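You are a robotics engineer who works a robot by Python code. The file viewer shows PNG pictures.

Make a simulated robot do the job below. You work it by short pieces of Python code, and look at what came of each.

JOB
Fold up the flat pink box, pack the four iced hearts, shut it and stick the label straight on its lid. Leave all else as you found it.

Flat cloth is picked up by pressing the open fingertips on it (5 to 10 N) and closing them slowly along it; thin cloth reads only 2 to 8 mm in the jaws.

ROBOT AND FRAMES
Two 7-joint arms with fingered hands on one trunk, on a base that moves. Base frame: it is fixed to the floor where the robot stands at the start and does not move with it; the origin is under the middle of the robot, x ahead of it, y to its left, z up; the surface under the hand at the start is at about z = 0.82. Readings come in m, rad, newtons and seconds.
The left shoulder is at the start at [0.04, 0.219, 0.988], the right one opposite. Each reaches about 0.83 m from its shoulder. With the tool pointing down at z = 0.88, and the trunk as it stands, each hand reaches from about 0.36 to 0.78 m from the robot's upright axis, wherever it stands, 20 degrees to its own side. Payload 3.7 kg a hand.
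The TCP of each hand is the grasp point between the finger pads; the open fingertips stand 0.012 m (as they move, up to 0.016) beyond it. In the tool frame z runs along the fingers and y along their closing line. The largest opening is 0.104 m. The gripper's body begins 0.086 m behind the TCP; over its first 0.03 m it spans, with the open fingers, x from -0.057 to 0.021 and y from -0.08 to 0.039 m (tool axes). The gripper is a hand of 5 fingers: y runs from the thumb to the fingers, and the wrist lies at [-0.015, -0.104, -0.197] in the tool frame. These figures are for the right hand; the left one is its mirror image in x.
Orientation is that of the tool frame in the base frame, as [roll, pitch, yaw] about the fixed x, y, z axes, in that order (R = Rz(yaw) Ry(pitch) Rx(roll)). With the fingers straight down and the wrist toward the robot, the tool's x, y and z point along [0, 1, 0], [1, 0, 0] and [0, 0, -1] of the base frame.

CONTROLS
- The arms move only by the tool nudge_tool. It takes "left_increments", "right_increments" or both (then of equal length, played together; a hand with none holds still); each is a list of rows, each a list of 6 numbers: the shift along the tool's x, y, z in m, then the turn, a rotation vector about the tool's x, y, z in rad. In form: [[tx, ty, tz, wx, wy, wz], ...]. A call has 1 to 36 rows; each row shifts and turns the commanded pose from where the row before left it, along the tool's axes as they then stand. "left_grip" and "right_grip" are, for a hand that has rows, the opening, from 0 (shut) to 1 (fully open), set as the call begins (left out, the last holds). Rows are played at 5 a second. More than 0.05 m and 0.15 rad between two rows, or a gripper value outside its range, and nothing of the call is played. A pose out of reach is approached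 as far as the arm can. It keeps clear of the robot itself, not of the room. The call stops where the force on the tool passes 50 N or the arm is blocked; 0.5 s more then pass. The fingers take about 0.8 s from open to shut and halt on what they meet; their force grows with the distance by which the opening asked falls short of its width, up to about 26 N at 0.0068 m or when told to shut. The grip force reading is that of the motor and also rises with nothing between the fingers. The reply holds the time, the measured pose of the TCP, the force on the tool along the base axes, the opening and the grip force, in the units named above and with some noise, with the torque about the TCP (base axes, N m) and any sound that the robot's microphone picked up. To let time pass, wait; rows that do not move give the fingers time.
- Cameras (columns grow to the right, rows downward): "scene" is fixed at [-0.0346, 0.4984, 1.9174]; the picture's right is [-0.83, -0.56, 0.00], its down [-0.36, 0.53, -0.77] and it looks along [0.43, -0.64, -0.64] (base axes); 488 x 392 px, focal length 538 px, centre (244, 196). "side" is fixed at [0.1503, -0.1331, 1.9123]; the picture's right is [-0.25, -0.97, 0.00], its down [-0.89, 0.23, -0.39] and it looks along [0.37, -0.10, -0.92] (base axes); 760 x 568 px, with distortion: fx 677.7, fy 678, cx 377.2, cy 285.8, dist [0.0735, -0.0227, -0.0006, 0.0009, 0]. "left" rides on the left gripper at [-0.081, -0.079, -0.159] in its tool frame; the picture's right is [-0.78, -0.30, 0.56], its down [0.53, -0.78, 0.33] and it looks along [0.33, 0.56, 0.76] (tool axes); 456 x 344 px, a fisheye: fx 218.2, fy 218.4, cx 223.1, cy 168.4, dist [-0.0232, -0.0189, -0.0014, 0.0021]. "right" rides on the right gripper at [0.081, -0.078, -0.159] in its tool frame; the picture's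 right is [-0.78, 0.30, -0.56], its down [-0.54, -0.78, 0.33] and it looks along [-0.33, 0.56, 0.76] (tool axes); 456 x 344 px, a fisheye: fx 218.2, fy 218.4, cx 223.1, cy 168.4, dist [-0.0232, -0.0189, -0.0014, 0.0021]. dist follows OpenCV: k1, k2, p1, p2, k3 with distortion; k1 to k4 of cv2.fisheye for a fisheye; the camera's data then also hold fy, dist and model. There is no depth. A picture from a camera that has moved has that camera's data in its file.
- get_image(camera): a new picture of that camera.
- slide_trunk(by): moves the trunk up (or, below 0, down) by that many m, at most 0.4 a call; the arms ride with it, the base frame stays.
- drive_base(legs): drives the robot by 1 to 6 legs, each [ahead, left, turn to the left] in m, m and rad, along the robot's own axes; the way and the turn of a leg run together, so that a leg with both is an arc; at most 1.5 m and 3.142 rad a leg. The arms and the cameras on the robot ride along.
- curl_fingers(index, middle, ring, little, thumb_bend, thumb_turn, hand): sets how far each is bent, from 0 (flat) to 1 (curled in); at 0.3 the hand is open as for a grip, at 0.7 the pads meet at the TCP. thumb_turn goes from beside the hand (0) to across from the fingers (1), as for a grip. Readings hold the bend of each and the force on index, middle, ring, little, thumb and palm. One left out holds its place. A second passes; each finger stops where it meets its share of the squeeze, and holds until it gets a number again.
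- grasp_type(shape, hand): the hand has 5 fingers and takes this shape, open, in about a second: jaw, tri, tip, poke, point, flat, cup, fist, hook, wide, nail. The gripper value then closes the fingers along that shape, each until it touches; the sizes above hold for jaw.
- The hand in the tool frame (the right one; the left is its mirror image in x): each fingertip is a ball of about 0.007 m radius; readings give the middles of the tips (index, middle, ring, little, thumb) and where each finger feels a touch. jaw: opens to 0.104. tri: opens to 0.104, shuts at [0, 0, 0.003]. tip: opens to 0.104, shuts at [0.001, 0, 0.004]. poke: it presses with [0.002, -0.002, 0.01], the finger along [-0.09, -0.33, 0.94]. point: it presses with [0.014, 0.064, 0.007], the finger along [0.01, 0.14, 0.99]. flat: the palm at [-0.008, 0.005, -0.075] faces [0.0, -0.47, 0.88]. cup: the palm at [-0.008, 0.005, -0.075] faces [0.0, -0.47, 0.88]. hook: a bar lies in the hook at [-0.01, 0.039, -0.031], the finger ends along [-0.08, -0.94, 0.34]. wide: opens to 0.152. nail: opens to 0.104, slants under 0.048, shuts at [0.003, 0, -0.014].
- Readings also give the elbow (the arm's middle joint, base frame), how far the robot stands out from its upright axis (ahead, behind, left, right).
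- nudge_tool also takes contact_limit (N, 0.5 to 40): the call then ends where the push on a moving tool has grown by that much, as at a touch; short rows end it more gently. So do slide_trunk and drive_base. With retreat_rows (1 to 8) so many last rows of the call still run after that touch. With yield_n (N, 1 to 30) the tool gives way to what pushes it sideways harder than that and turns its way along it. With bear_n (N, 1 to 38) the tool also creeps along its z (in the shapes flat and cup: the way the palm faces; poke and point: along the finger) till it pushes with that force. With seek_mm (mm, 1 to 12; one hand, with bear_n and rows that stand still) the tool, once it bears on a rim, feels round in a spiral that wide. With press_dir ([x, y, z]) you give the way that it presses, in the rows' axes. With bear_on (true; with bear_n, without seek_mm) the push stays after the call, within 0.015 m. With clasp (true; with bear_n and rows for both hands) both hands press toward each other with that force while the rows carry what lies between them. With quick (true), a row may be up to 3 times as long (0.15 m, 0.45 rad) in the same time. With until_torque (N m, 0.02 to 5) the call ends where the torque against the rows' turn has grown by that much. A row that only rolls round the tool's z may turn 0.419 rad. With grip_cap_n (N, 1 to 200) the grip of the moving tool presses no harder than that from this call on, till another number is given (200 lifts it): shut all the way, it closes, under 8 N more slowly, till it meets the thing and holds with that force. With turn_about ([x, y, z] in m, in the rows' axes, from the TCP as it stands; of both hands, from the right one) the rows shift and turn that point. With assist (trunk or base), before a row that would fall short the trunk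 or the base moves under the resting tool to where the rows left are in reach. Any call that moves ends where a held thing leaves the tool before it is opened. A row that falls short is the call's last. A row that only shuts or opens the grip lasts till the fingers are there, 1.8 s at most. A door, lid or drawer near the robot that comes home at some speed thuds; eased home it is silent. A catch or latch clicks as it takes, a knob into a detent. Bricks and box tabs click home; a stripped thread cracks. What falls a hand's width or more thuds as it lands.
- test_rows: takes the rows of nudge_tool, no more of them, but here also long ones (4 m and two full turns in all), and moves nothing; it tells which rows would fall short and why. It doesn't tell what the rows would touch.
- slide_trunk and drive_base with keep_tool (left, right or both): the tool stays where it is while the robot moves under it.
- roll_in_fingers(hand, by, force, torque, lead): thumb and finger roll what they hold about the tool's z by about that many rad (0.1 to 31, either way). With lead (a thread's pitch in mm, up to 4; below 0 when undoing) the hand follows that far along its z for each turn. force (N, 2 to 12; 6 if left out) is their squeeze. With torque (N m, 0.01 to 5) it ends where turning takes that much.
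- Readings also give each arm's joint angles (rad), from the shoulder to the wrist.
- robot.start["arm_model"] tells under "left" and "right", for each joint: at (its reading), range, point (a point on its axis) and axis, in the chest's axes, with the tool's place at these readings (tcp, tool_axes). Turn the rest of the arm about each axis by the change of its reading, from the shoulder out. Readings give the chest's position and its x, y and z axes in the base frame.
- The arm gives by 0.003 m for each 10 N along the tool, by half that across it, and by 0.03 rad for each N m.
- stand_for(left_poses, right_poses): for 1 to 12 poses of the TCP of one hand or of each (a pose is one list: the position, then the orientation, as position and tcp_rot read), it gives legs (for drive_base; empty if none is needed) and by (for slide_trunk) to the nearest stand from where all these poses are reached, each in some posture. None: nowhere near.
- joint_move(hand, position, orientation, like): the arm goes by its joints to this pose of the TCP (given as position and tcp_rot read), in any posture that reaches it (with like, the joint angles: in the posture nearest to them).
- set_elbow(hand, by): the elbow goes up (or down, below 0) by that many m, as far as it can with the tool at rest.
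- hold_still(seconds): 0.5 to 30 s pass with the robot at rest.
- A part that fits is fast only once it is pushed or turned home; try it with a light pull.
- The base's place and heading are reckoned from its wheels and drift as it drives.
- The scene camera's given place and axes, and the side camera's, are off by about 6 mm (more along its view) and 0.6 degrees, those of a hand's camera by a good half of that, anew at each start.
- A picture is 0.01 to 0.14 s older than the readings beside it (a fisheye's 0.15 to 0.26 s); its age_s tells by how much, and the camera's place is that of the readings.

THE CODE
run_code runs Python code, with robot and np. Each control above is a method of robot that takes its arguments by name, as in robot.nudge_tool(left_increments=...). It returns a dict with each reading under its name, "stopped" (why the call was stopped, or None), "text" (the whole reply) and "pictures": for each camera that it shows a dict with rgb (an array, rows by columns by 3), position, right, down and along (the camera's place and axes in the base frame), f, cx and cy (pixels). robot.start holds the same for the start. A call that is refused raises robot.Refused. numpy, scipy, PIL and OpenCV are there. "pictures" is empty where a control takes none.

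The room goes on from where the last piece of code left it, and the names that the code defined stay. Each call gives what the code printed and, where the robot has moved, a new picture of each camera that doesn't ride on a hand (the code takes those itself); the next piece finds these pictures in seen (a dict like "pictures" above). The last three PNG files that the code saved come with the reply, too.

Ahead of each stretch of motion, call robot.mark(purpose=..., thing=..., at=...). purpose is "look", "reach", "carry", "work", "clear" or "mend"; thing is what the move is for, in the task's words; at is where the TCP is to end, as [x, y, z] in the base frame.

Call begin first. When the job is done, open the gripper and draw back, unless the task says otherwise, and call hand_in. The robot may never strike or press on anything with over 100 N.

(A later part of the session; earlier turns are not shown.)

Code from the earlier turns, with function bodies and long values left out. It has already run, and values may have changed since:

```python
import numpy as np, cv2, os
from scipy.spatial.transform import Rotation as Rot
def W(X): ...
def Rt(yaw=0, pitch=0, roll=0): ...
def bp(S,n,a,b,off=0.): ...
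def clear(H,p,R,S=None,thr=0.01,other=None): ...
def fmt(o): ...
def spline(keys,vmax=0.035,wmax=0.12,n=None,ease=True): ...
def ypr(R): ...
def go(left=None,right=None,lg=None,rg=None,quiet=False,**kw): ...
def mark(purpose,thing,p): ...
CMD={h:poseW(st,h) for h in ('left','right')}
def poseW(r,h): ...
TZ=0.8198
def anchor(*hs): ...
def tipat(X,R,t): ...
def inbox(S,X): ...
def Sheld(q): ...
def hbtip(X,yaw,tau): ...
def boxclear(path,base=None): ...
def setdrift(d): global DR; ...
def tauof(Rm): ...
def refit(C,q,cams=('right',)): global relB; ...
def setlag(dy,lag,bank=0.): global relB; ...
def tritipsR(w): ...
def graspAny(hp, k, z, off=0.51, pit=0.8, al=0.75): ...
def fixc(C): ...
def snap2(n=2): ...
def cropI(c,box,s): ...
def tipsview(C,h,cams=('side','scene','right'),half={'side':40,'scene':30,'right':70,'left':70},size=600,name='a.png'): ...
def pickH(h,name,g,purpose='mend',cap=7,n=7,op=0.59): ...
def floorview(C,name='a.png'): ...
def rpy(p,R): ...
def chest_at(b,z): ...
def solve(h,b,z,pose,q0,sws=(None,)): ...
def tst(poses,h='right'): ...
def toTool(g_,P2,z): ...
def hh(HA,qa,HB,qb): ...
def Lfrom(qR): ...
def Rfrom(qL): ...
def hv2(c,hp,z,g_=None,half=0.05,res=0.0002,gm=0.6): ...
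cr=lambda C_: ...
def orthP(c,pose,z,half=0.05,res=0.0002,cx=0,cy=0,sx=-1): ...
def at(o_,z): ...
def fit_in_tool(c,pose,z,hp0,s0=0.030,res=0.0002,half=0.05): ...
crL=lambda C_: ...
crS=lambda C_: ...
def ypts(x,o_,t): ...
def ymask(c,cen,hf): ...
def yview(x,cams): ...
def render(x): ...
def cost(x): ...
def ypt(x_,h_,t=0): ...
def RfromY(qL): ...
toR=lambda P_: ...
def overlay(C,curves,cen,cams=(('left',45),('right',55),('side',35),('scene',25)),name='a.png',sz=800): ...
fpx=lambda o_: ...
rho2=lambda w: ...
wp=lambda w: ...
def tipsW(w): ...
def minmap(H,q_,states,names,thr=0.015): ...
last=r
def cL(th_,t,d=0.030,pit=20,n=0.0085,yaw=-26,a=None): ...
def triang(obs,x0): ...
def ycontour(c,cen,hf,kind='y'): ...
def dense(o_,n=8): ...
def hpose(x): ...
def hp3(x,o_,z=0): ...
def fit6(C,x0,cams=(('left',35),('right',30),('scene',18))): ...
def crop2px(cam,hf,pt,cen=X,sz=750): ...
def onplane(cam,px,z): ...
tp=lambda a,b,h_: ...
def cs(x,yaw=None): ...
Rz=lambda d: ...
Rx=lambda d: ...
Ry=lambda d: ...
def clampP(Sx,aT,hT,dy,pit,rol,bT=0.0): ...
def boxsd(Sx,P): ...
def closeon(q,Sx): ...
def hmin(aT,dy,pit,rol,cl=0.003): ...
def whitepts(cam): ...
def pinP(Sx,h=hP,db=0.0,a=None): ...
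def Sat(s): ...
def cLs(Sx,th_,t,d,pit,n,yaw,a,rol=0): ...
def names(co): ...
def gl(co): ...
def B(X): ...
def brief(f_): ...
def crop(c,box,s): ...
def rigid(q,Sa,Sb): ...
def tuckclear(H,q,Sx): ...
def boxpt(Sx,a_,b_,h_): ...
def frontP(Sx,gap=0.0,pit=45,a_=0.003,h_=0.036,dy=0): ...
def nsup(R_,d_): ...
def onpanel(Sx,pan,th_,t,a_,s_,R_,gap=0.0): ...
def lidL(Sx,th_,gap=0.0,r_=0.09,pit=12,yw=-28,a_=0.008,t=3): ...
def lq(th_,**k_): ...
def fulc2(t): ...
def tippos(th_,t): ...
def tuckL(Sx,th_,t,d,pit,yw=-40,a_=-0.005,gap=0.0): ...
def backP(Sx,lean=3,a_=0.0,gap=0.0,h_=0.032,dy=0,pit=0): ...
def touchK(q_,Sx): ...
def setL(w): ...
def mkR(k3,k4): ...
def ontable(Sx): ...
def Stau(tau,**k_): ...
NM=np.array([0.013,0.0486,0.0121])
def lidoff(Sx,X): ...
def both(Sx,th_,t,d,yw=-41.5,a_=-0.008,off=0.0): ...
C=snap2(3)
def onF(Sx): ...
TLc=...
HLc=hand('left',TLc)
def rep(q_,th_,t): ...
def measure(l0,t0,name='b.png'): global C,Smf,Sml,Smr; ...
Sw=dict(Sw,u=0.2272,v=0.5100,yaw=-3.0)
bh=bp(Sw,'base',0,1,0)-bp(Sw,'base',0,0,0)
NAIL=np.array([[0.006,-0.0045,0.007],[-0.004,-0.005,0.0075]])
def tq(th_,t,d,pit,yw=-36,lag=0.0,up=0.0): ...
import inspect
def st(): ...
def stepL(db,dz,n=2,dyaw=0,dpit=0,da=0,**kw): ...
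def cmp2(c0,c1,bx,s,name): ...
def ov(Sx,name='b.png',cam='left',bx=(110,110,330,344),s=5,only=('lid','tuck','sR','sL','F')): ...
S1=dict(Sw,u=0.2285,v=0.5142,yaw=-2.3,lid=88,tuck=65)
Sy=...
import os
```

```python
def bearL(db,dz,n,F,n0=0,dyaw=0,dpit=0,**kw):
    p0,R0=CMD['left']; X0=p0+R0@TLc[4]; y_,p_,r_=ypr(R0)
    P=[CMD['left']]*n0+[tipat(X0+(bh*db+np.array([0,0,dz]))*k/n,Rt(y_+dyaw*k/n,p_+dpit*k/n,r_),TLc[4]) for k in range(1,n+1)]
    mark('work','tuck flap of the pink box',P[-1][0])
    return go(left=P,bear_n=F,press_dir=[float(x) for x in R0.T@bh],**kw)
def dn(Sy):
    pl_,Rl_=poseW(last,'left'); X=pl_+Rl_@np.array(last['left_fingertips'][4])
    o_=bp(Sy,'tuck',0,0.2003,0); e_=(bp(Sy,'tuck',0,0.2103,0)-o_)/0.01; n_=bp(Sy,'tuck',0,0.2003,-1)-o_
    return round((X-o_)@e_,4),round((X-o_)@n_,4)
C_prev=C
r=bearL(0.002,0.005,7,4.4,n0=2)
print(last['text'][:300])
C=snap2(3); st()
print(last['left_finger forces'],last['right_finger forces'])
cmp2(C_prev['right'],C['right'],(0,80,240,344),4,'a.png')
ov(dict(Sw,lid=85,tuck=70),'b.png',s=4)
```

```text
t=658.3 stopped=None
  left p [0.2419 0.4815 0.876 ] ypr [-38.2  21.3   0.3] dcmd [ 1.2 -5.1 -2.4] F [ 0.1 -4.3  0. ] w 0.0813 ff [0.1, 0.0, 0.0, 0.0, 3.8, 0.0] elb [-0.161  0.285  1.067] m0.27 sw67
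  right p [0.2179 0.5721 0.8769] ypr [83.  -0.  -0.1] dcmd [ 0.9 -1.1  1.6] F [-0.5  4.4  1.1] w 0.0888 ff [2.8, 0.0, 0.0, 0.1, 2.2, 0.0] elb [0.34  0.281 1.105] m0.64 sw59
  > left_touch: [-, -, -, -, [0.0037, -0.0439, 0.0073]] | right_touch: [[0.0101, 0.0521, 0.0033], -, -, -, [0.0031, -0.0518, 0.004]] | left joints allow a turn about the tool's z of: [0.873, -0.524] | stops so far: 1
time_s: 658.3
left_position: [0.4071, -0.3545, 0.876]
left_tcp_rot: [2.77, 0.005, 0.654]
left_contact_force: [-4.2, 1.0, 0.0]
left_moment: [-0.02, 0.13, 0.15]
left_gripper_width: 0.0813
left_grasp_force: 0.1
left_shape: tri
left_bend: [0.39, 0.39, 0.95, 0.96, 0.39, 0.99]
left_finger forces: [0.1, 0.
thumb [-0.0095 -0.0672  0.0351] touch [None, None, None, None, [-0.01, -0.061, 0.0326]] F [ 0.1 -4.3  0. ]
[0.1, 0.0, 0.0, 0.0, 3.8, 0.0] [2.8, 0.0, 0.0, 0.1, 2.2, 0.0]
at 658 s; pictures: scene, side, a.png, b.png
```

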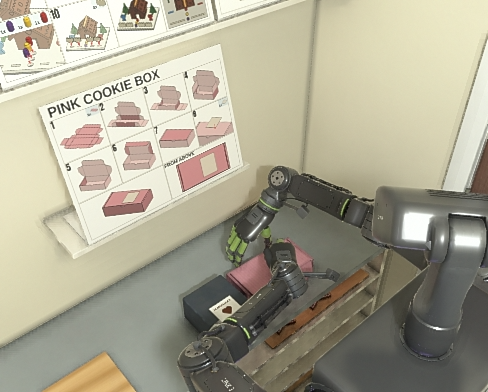

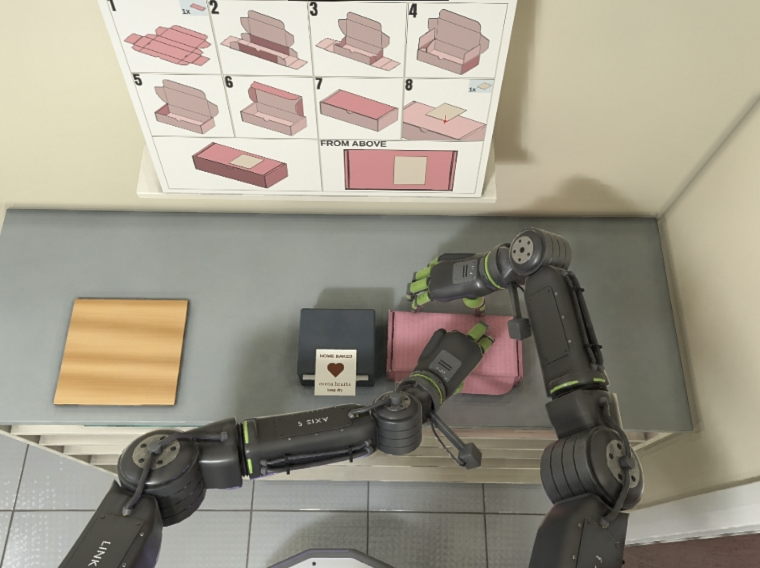

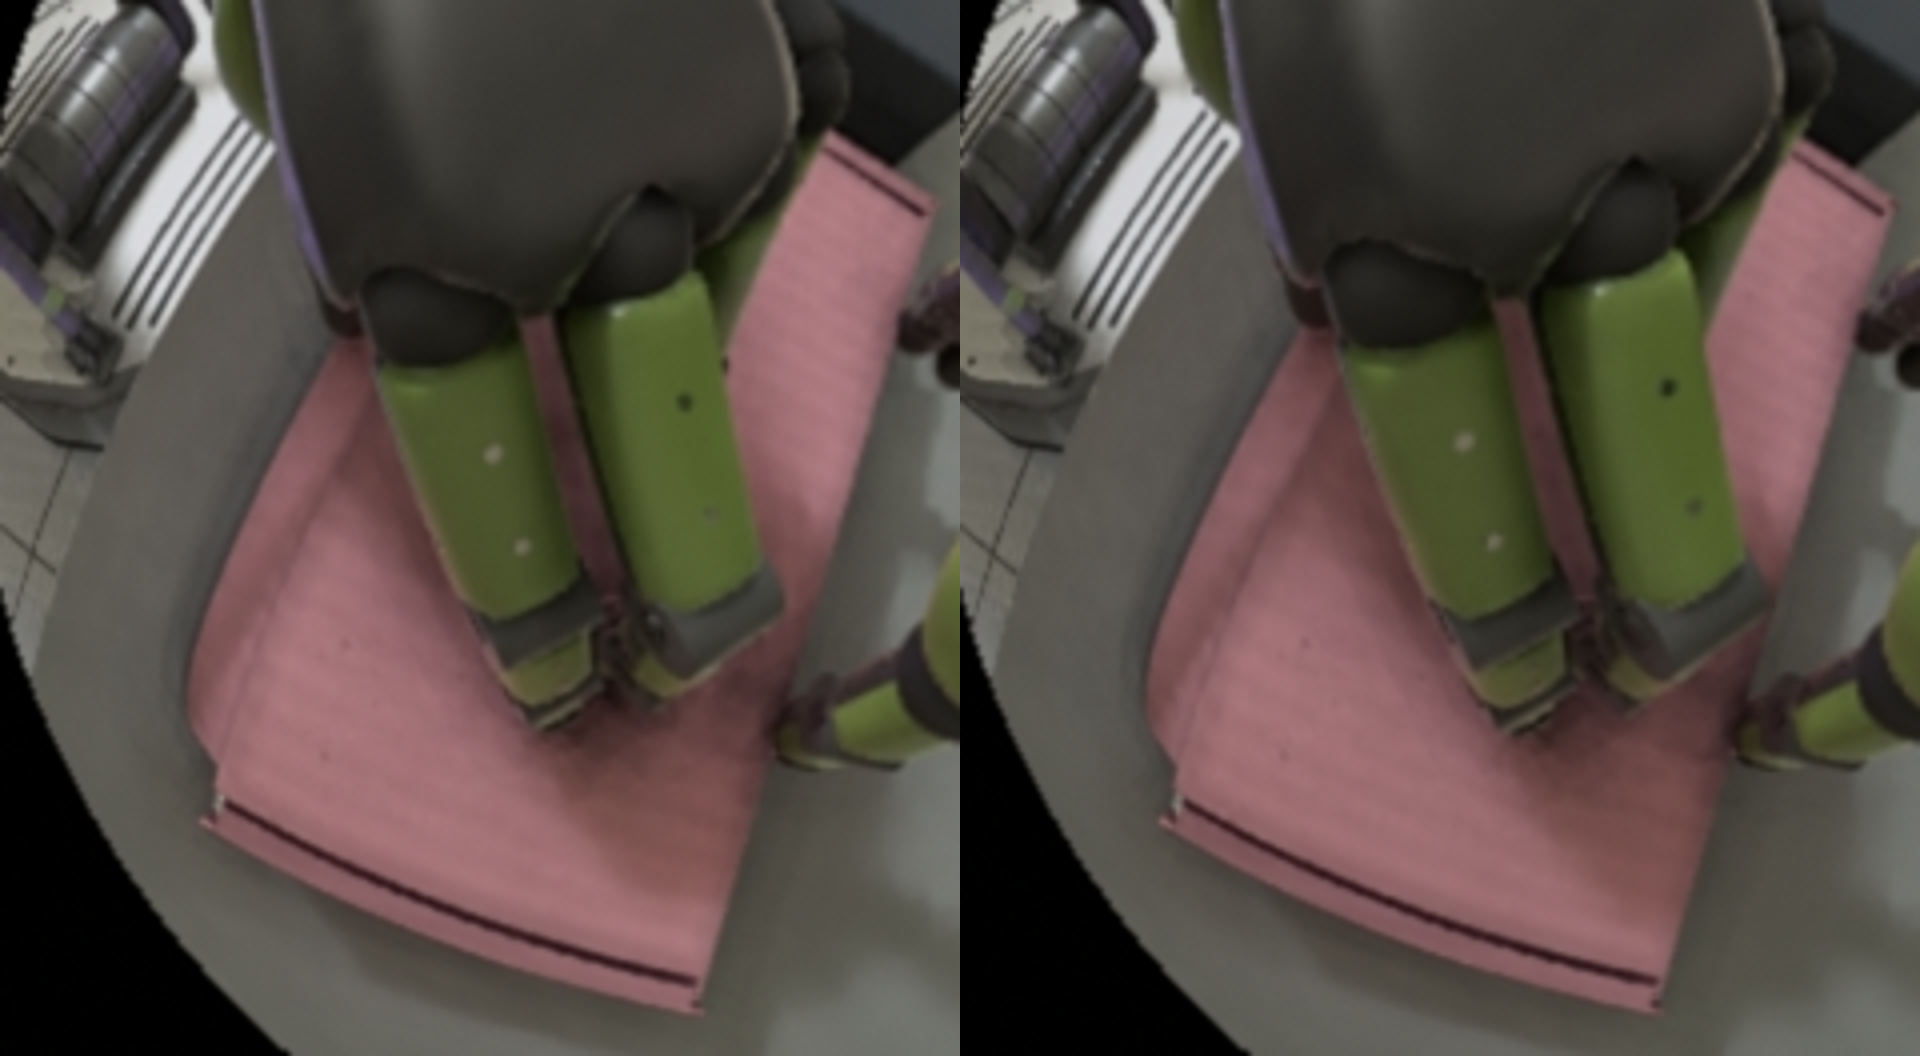

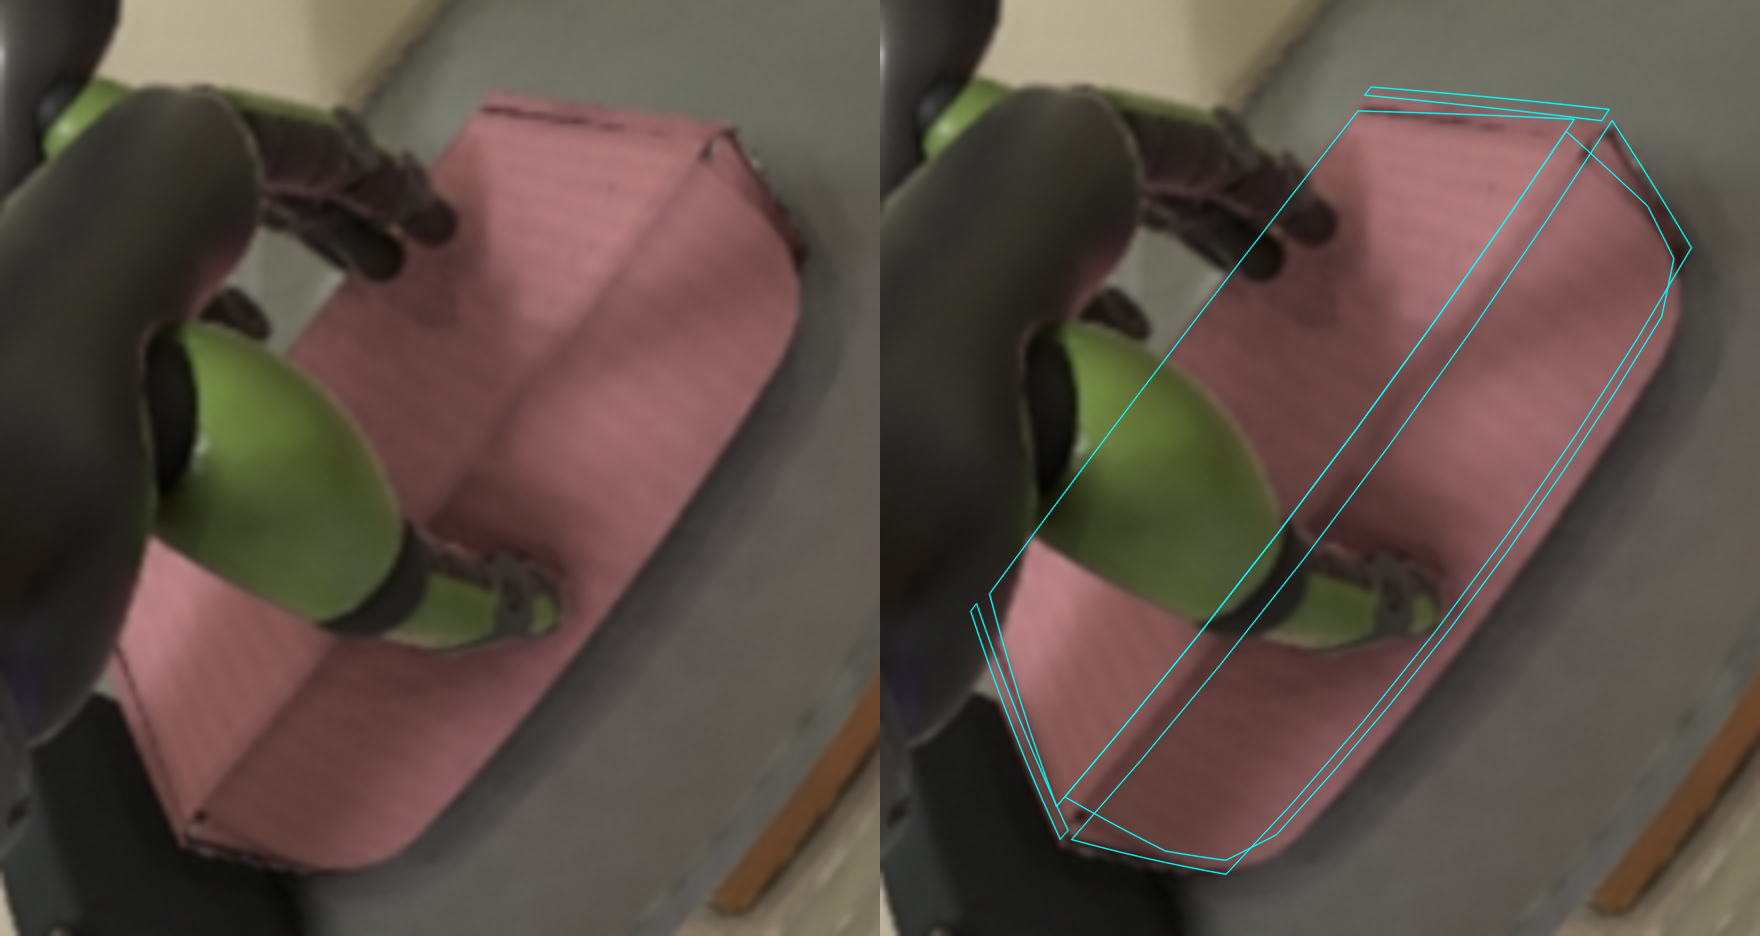

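```python
anchor('left')
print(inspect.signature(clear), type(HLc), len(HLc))
try:
    for k_ in HLc: print(k_ if not isinstance(k_,np.ndarray) else k_.shape)
except Exception as e: print(e)
for th_,t_ in [(88,63),(88,64),(88,62)]: print(th_,t_,dn(dict(Sw,lid=th_,tuck=t_)))
ov(dict(Sw,lid=88,tuck=63.5),'b.png',s=4)
```

```text
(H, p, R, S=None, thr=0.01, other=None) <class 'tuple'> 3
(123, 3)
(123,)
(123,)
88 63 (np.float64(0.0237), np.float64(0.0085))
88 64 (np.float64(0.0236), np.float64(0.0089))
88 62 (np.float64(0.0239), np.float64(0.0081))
at 658 s; pictures: b.png
```

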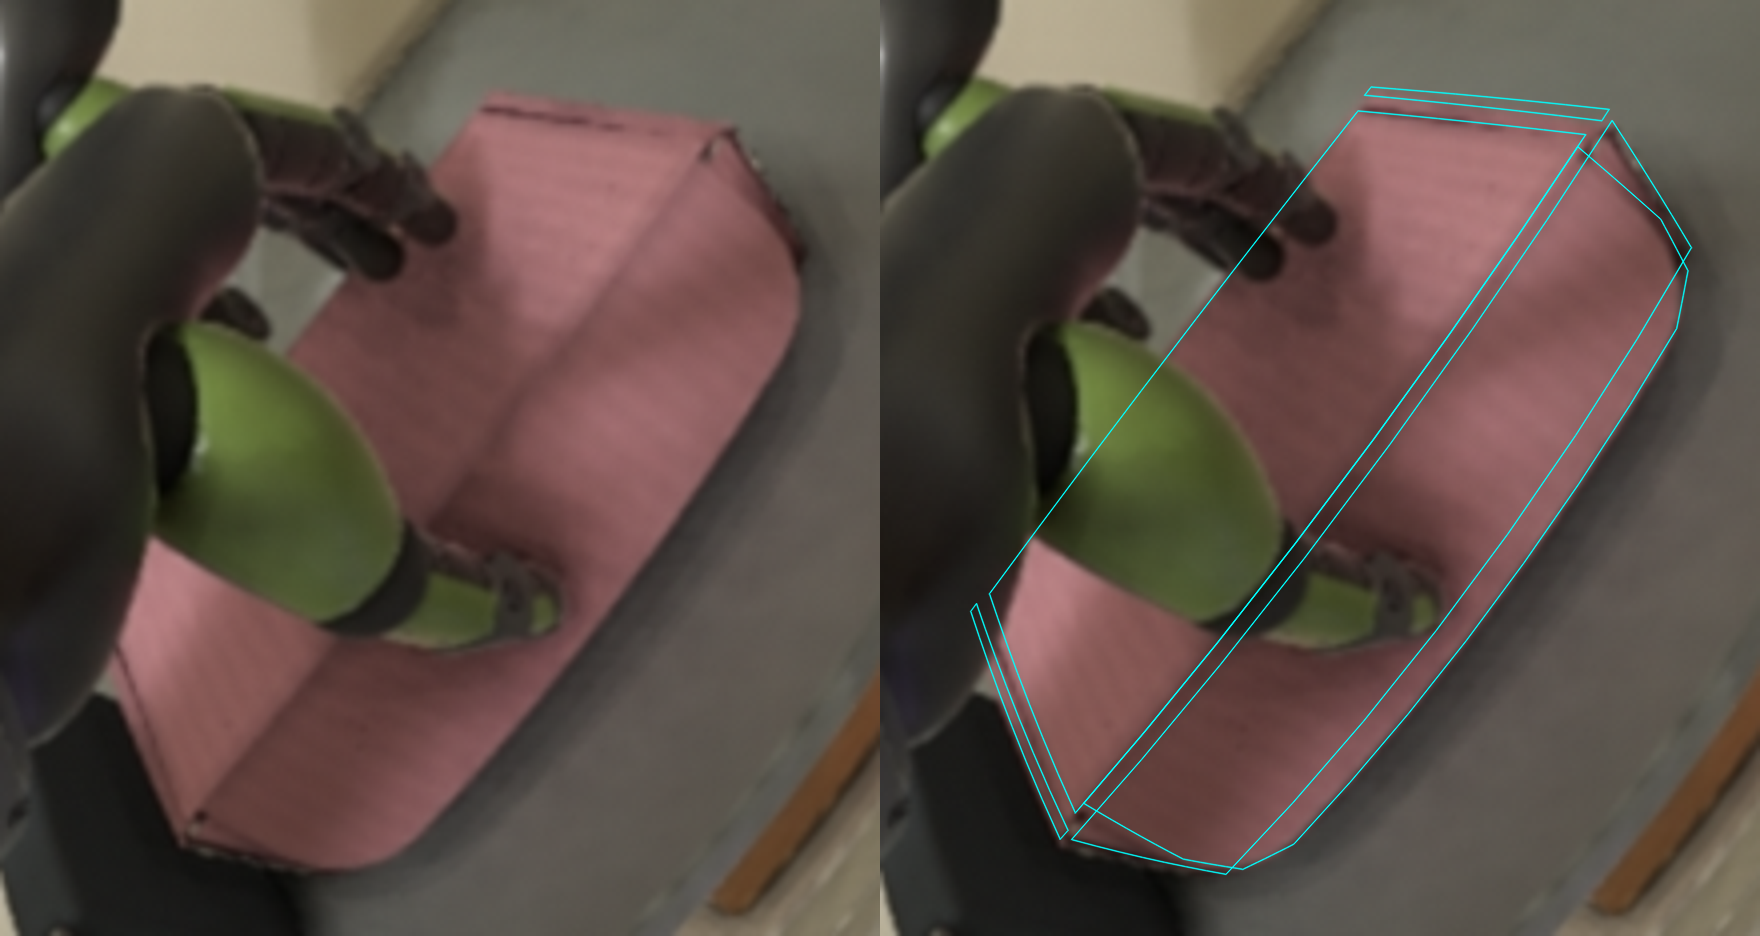

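```python
def avgL(n=8,h='left'):
    rs=[robot.get_image(camera='scene') for _ in range(n)]
    ps=[poseW(r_,h) for r_ in rs]
    p_=np.mean([x[0] for x in ps],0); R_=Rot.from_matrix([x[1] for x in ps]).mean().as_matrix()
    tp=np.mean([r_[h+'_fingertips'] for r_ in rs],0); F_=np.mean([W(r_[h+'_contact_force']) for r_ in rs],0); ff=np.mean([r_[h+'_finger forces'] for r_ in rs],0)
    tc=[r_[h+'_touch'][4] for r_ in rs if r_.get(h+'_touch') and r_[h+'_touch'][4] is not None]
    tc=np.mean(tc,0) if tc else None
    o=dict(p=p_,R=R_,tips=tp,F=F_,ff=ff,touch=tc,sd=np.std([x[0] for x in ps],0),sdt=np.std([r_[h+'_fingertips'][4] for r_ in rs],0))
    X=p_+R_@tp[4]; o['X']=inbox(Sw,X)
    print('thumb',o['X'].round(4),'tool',tp[4].round(4),'F',F_.round(2),'ff',ff.round(1),'ypr',np.round(ypr(R_),1))
    if tc is not None:
        o['T']=inbox(Sw,p_+R_@tc); e=o['T']-o['X']; print('touch',o['T'].round(4),'rel',(1000*e).round(1),'normal elev %.0f'%np.degrees(np.arctan2(e[2],e[1])),'force elev %.0f'%np.degrees(np.arctan2(-F_[2],-F_[1])))
    return o
t0=last['time_s']
A0=avgL(); print(A0['sd'],A0['sdt'],robot.get_image(camera='scene')['time_s'],t0)
Sy=dict(Sw,lid=88,tuck=63.5)
print('tip',inbox(Sw,bp(Sy,'tuck',0,0.2452,0)),'crease',inbox(Sw,bp(Sy,'tuck',0,0.2003,0)))
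def thq(b_,h_,pit,yw=-35.6,a_=-0.0095): return tipat(boxpt(Sw,a_,b_,h_),Rt(Sw['yaw']+yw,pit,0),TLc[4])
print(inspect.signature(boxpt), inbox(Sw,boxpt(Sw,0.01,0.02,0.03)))
for pit in (28,31,34):
    q_=thq(-0.076,0.0135,pit); Pp=q_[0]+HLc[0]@q_[1].T
    print(pit,fmt(clear(HLc,*q_,Sy,0.015)),'finger',round(1000*lidoff(Sy,q_[0]+q_[1]@NM),1),'low',(Pp[:,2]-HLc[1]-TZ).min().round(4), tst([q_],'left'))
```

```text
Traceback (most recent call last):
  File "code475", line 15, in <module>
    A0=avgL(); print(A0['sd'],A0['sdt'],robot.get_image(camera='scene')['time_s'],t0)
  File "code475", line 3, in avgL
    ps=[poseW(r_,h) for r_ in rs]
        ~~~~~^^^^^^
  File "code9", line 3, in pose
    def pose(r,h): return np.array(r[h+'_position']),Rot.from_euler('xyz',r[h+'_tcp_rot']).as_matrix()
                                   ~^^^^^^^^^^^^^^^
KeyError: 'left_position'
at 658 s; pictures: none, as the robot has not moved
```

```python
def avgL(n=2,h='left',use_last=True):
    rs=([last] if use_last else [])+[robot.hold_still(seconds=0.5) for _ in range(n)]
    ps=[poseW(r_,h) for r_ in rs]
    p_=np.mean([x[0] for x in ps],0); R_=Rot.from_matrix([x[1] for x in ps]).mean().as_matrix()
    tp=np.mean([r_[h+'_fingertips'] for r_ in rs],0); F_=np.mean([W(r_[h+'_contact_force']) for r_ in rs[-max(n,1):]],0); ff=np.mean([r_[h+'_finger forces'] for r_ in rs],0)
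    tc=[r_[h+'_touch'][4] for r_ in rs if r_.get(h+'_touch') and r_[h+'_touch'][4] is not None]
    tc=np.mean(tc,0) if tc else None
    o=dict(p=p_,R=R_,tips=tp,F=F_,ff=ff,touch=tc,sd=np.std([x[0] for x in ps],0),sdt=np.std([r_[h+'_fingertips'][4] for r_ in rs],0))
    X=p_+R_@tp[4]; o['X']=inbox(Sw,X)
    print('thumb',o['X'].round(4),'tool',tp[4].round(4),'F',F_.round(2),'ff',ff.round(1),'ypr',np.round(ypr(R_),1))
    if tc is not None:
        o['T']=inbox(Sw,p_+R_@tc); e=o['T']-o['X']; print('touch',o['T'].round(4),'rel',(1000*e).round(1),'normal elev %.0f'%np.degrees(np.arctan2(e[2],e[1])),'force elev %.0f'%np.degrees(np.arctan2(-F_[2],-F_[1])))
    return o
A0=avgL(2); print(A0['sd'],A0['sdt'])
Sy=dict(Sw,lid=88,tuck=63.5)
print('tip',inbox(Sw,bp(Sy,'tuck',0,0.2452,0)),'crease',inbox(Sw,bp(Sy,'tuck',0,0.2003,0)))
def thq(b_,h_,pit,yw=-35.6,a_=-0.0095): return tipat(boxpt(Sw,a_,b_,h_),Rt(Sw['yaw']+yw,pit,0),TLc[4])
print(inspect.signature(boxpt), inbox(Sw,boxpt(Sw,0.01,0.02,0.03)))
for pit in (28,31,34):
    q_=thq(-0.076,0.0135,pit); Pp=q_[0]+HLc[0]@q_[1].T
    print(pit,fmt(clear(HLc,*q_,Sy,0.015)),'finger',round(1000*lidoff(Sy,q_[0]+q_[1]@NM),1),'low',(Pp[:,2]-HLc[1]-TZ).min().round(4), tst([q_],'left'))
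```

```text
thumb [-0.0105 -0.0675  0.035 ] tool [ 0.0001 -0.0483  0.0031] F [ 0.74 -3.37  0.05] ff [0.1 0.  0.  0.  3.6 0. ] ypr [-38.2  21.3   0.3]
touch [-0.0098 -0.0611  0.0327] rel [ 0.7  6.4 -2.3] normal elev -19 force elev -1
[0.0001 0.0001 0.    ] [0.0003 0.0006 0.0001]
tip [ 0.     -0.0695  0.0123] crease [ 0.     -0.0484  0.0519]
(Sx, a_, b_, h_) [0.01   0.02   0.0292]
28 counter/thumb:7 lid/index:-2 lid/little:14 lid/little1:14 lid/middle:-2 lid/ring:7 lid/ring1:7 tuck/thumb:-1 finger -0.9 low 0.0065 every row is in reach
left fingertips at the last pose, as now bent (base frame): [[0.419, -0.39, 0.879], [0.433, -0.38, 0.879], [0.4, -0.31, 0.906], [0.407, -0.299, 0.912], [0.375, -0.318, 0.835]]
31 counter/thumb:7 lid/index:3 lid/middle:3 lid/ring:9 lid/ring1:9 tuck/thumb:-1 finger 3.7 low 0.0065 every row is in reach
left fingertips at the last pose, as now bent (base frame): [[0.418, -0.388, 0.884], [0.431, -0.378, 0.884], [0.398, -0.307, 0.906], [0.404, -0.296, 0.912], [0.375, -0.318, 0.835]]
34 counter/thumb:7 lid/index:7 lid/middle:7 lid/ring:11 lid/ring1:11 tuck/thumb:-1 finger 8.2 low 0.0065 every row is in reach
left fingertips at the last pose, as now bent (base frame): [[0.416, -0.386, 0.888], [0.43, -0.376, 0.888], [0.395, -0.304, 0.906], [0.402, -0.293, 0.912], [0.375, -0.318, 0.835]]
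at 659 s; pictures: scene, side
```

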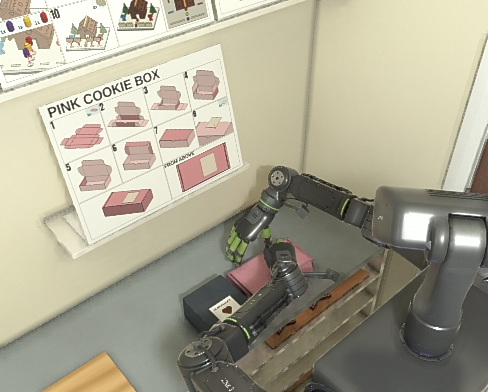

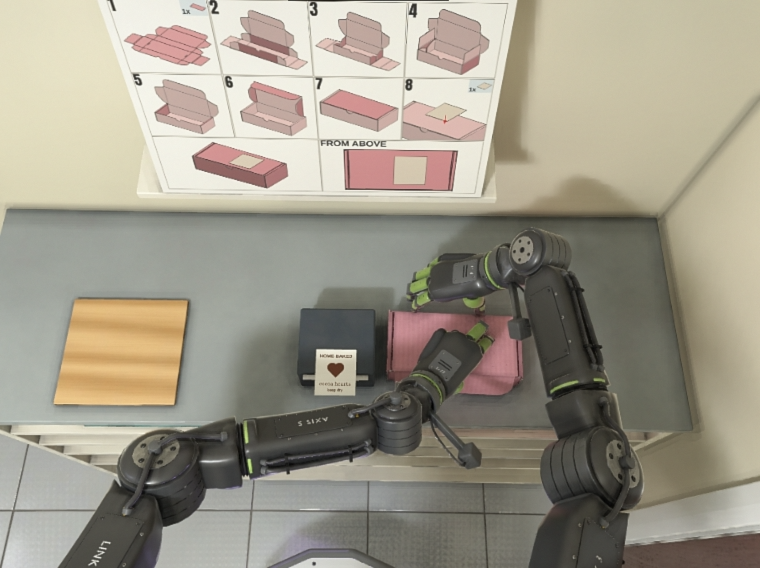

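```python
X0=CMD['left'][0]+CMD['left'][1]@TLc[4]; print(inbox(Sw,X0), ypr(CMD['left'][1]))
def relL(db,dz,dpit=0,dyaw=0,da=0,q0=None):
    p0,R0=q0 or CMD['left']; X0=p0+R0@TLc[4]; y_,p_,r_=ypr(R0); ah=np.array([bh[1],-bh[0],0])
    return tipat(X0+bh*db+ah*da+np.array([0,0,dz]),Rt(y_+dyaw,p_+dpit,r_),TLc[4])
P=spline([CMD['left'],relL(-0.0052,-0.008,6.5),relL(-0.0100,-0.017,11.5)],vmax=0.005,wmax=0.035)
print(len(P))
mark('work','tuck flap of the pink box',P[-1][0])
C_prev=C
r=go(left=P+[P[-1]],contact_limit=8)
A1=avgL(1)
C=snap2(3)
cmp2(C_prev['right'],C['right'],(0,80,240,344),4,'a.png')
ov(dict(Sw,v=0.5128,lid=88,tuck=63),'b.png',s=4)
```

```text
[-0.0101 -0.0669  0.0345] [-38.4418  21.3969   0.0869]
7
t=661.2 stopped=None
  left p [0.2395 0.4689 0.8692] ypr [-38.2  32.9  -0.1] dcmd [1.3 0.6 2.1] F [-1.1 -0.5  2.4] w 0.0812 ff [0.0, 0.0, 0.1, 0.0, 2.5, 0.0] elb [-0.179  0.258  1.024] m0.33 sw60
  right p [0.2168 0.5731 0.8772] ypr [82.9  0.1 -0.2] dcmd [-0.2 -0.1  1.9] F [0.1 3.2 1.8] w 0.0887 ff [1.6, 0.0, 0.0, 0.1, 1.6, 0.1] elb [0.34  0.281 1.105] m0.63 sw59
  > left_touch: [-, -, -, -, [0.0038, -0.0455, 0.0078]] | right_touch: [[0.0106, 0.0524, 0.0039], -, -, -, [0.0036, -0.0524, 0.0027]] | left joints allow a turn about the tool's z of: [1.92, -0.524] | stops so far: 1
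thumb [-0.0088 -0.0755  0.0202] tool [-0.0002 -0.0473  0.0031] F [ 0.41 -1.55  2.2 ] ff [0.  0.  0.  0.  2.4 0. ] ypr [-38.3  32.9  -0.1]
touch [-0.0088 -0.0699  0.0173] rel [-0.   5.6 -2.9] normal elev -27 force elev -55
at 662 s; pictures: scene, side, a.png, b.png
```

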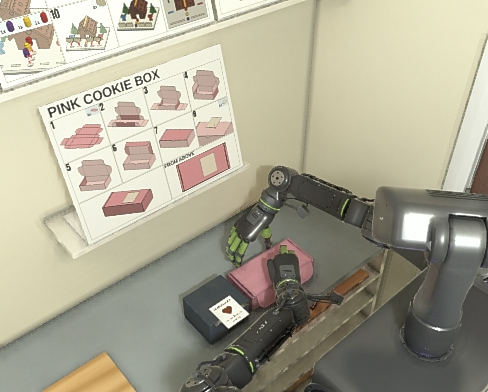

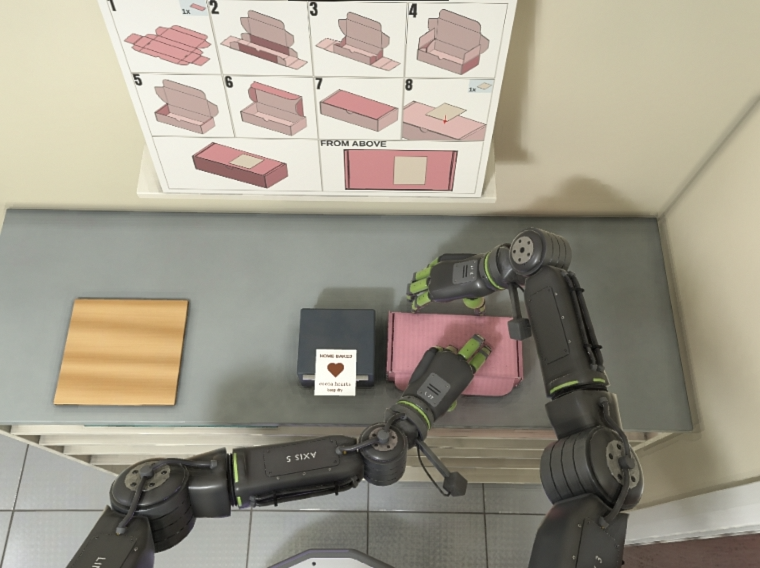

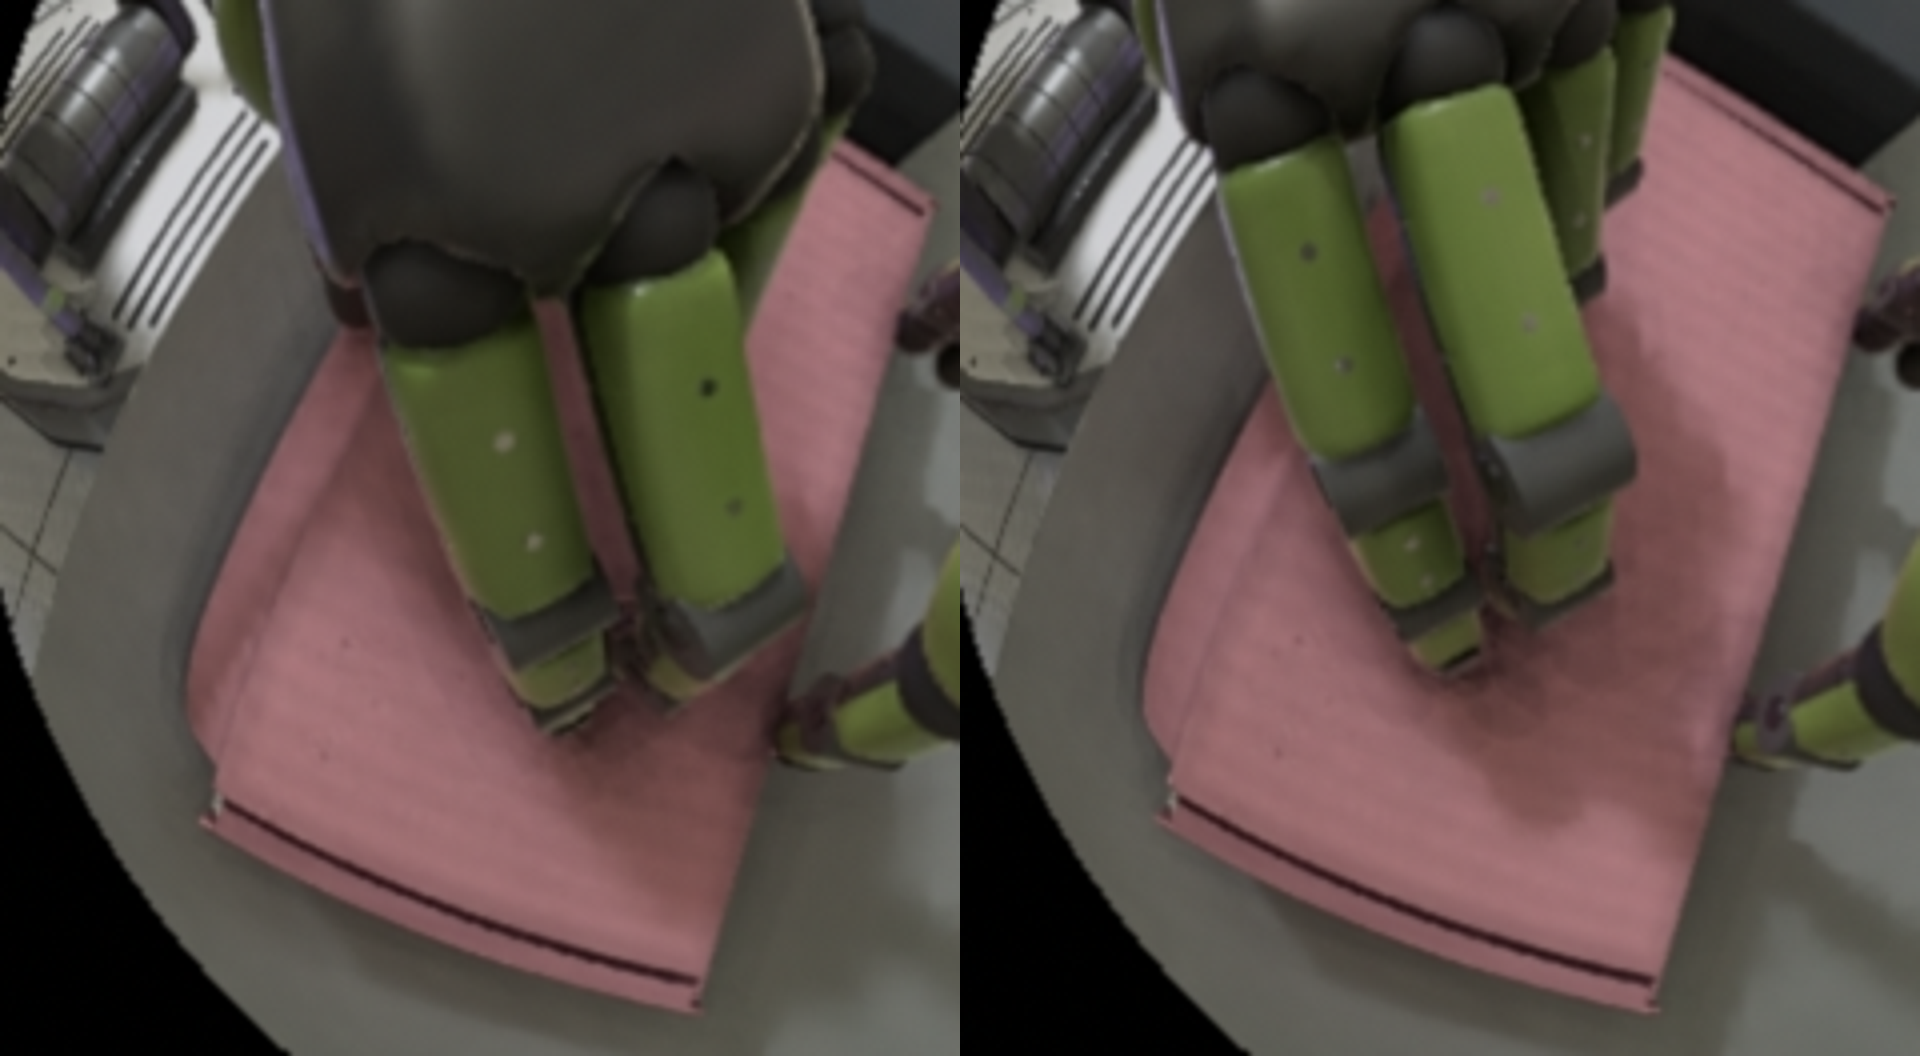

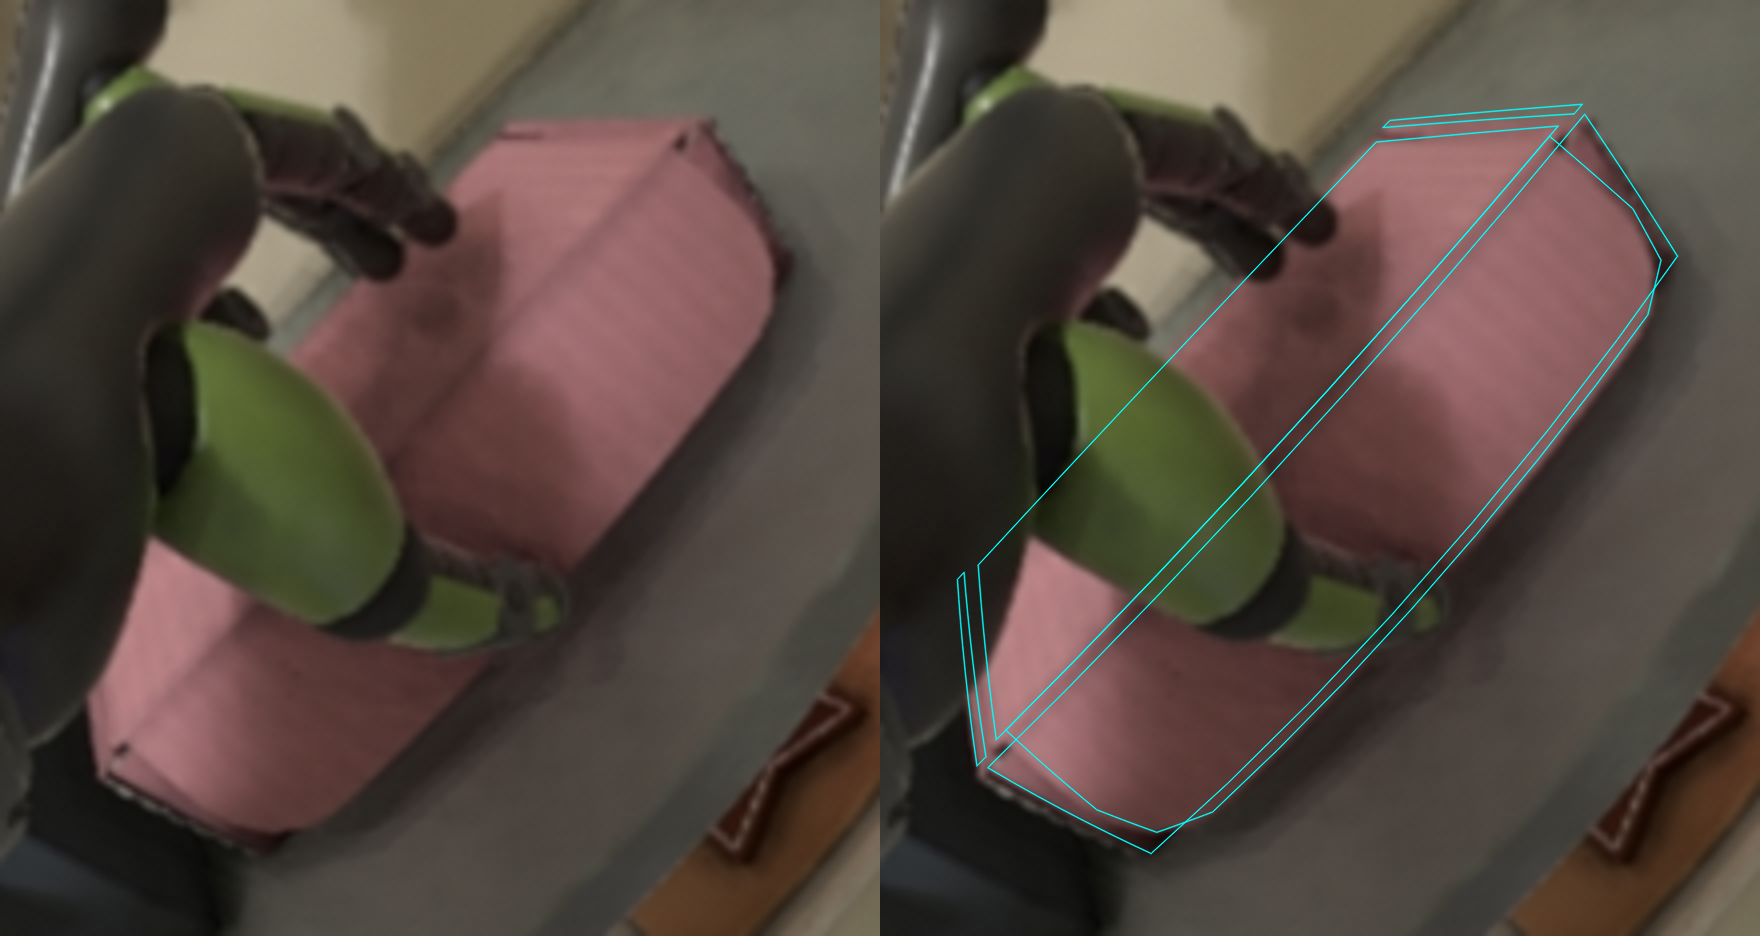

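```python
P=[relL(-0.001,-0.002),relL(-0.002,-0.0042),relL(-0.0025,-0.0063),relL(-0.0026,-0.0082)]
mark('work','tuck flap of the pink box',P[-1][0])
C_prev=C
r=go(left=P+[P[-1]],contact_limit=6)
A2=avgL(1)
C=snap2(3)
cmp2(C_prev['right'],C['right'],(0,80,240,344),4,'a.png')
ov(dict(Sw,v=0.5128,lid=88.5,tuck=62),'b.png',s=4)
```

```text
t=663.2 stopped=None
  left p [0.2374 0.468  0.862 ] ypr [-38.2  33.    0.1] dcmd [-0.7  2.3  3.1] F [-0.6 -2.3  0.1] w 0.0808 ff [0.0, 0.0, 0.0, 0.0, 2.1, 0.0] elb [-0.18   0.251  1.018] m0.33 sw59
  right p [0.2164 0.5715 0.875 ] ypr [82.9  0.1 -0.3] dcmd [-0.6 -1.7 -0.3] F [-0.4  3.3  0.3] w 0.0887 ff [1.4, 0.1, 0.1, 0.1, 1.3, 0.0] elb [0.34  0.281 1.105] m0.63 sw59
  > left_touch: [-, -, -, -, [0.0027, -0.0441, -0.0001]] | right_touch: [[0.0109, 0.0518, 0.0042], -, -, -, [0.0054, -0.0519, 0.004]] | left joints allow a turn about the tool's z of: [1.92, -0.524] | stops so far: 1
thumb [-0.0117 -0.0771  0.0127] tool [ 0.0002 -0.0482  0.003 ] F [-0.73 -3.09  0.3 ] ff [0.1 0.1 0.  0.  2.2 0. ] ypr [-38.3  33.    0. ]
touch [-0.0123 -0.0739  0.0178] rel [-0.6  3.2  5.1] normal elev 58 force elev -6
at 664 s; pictures: scene, side, a.png, b.png
```

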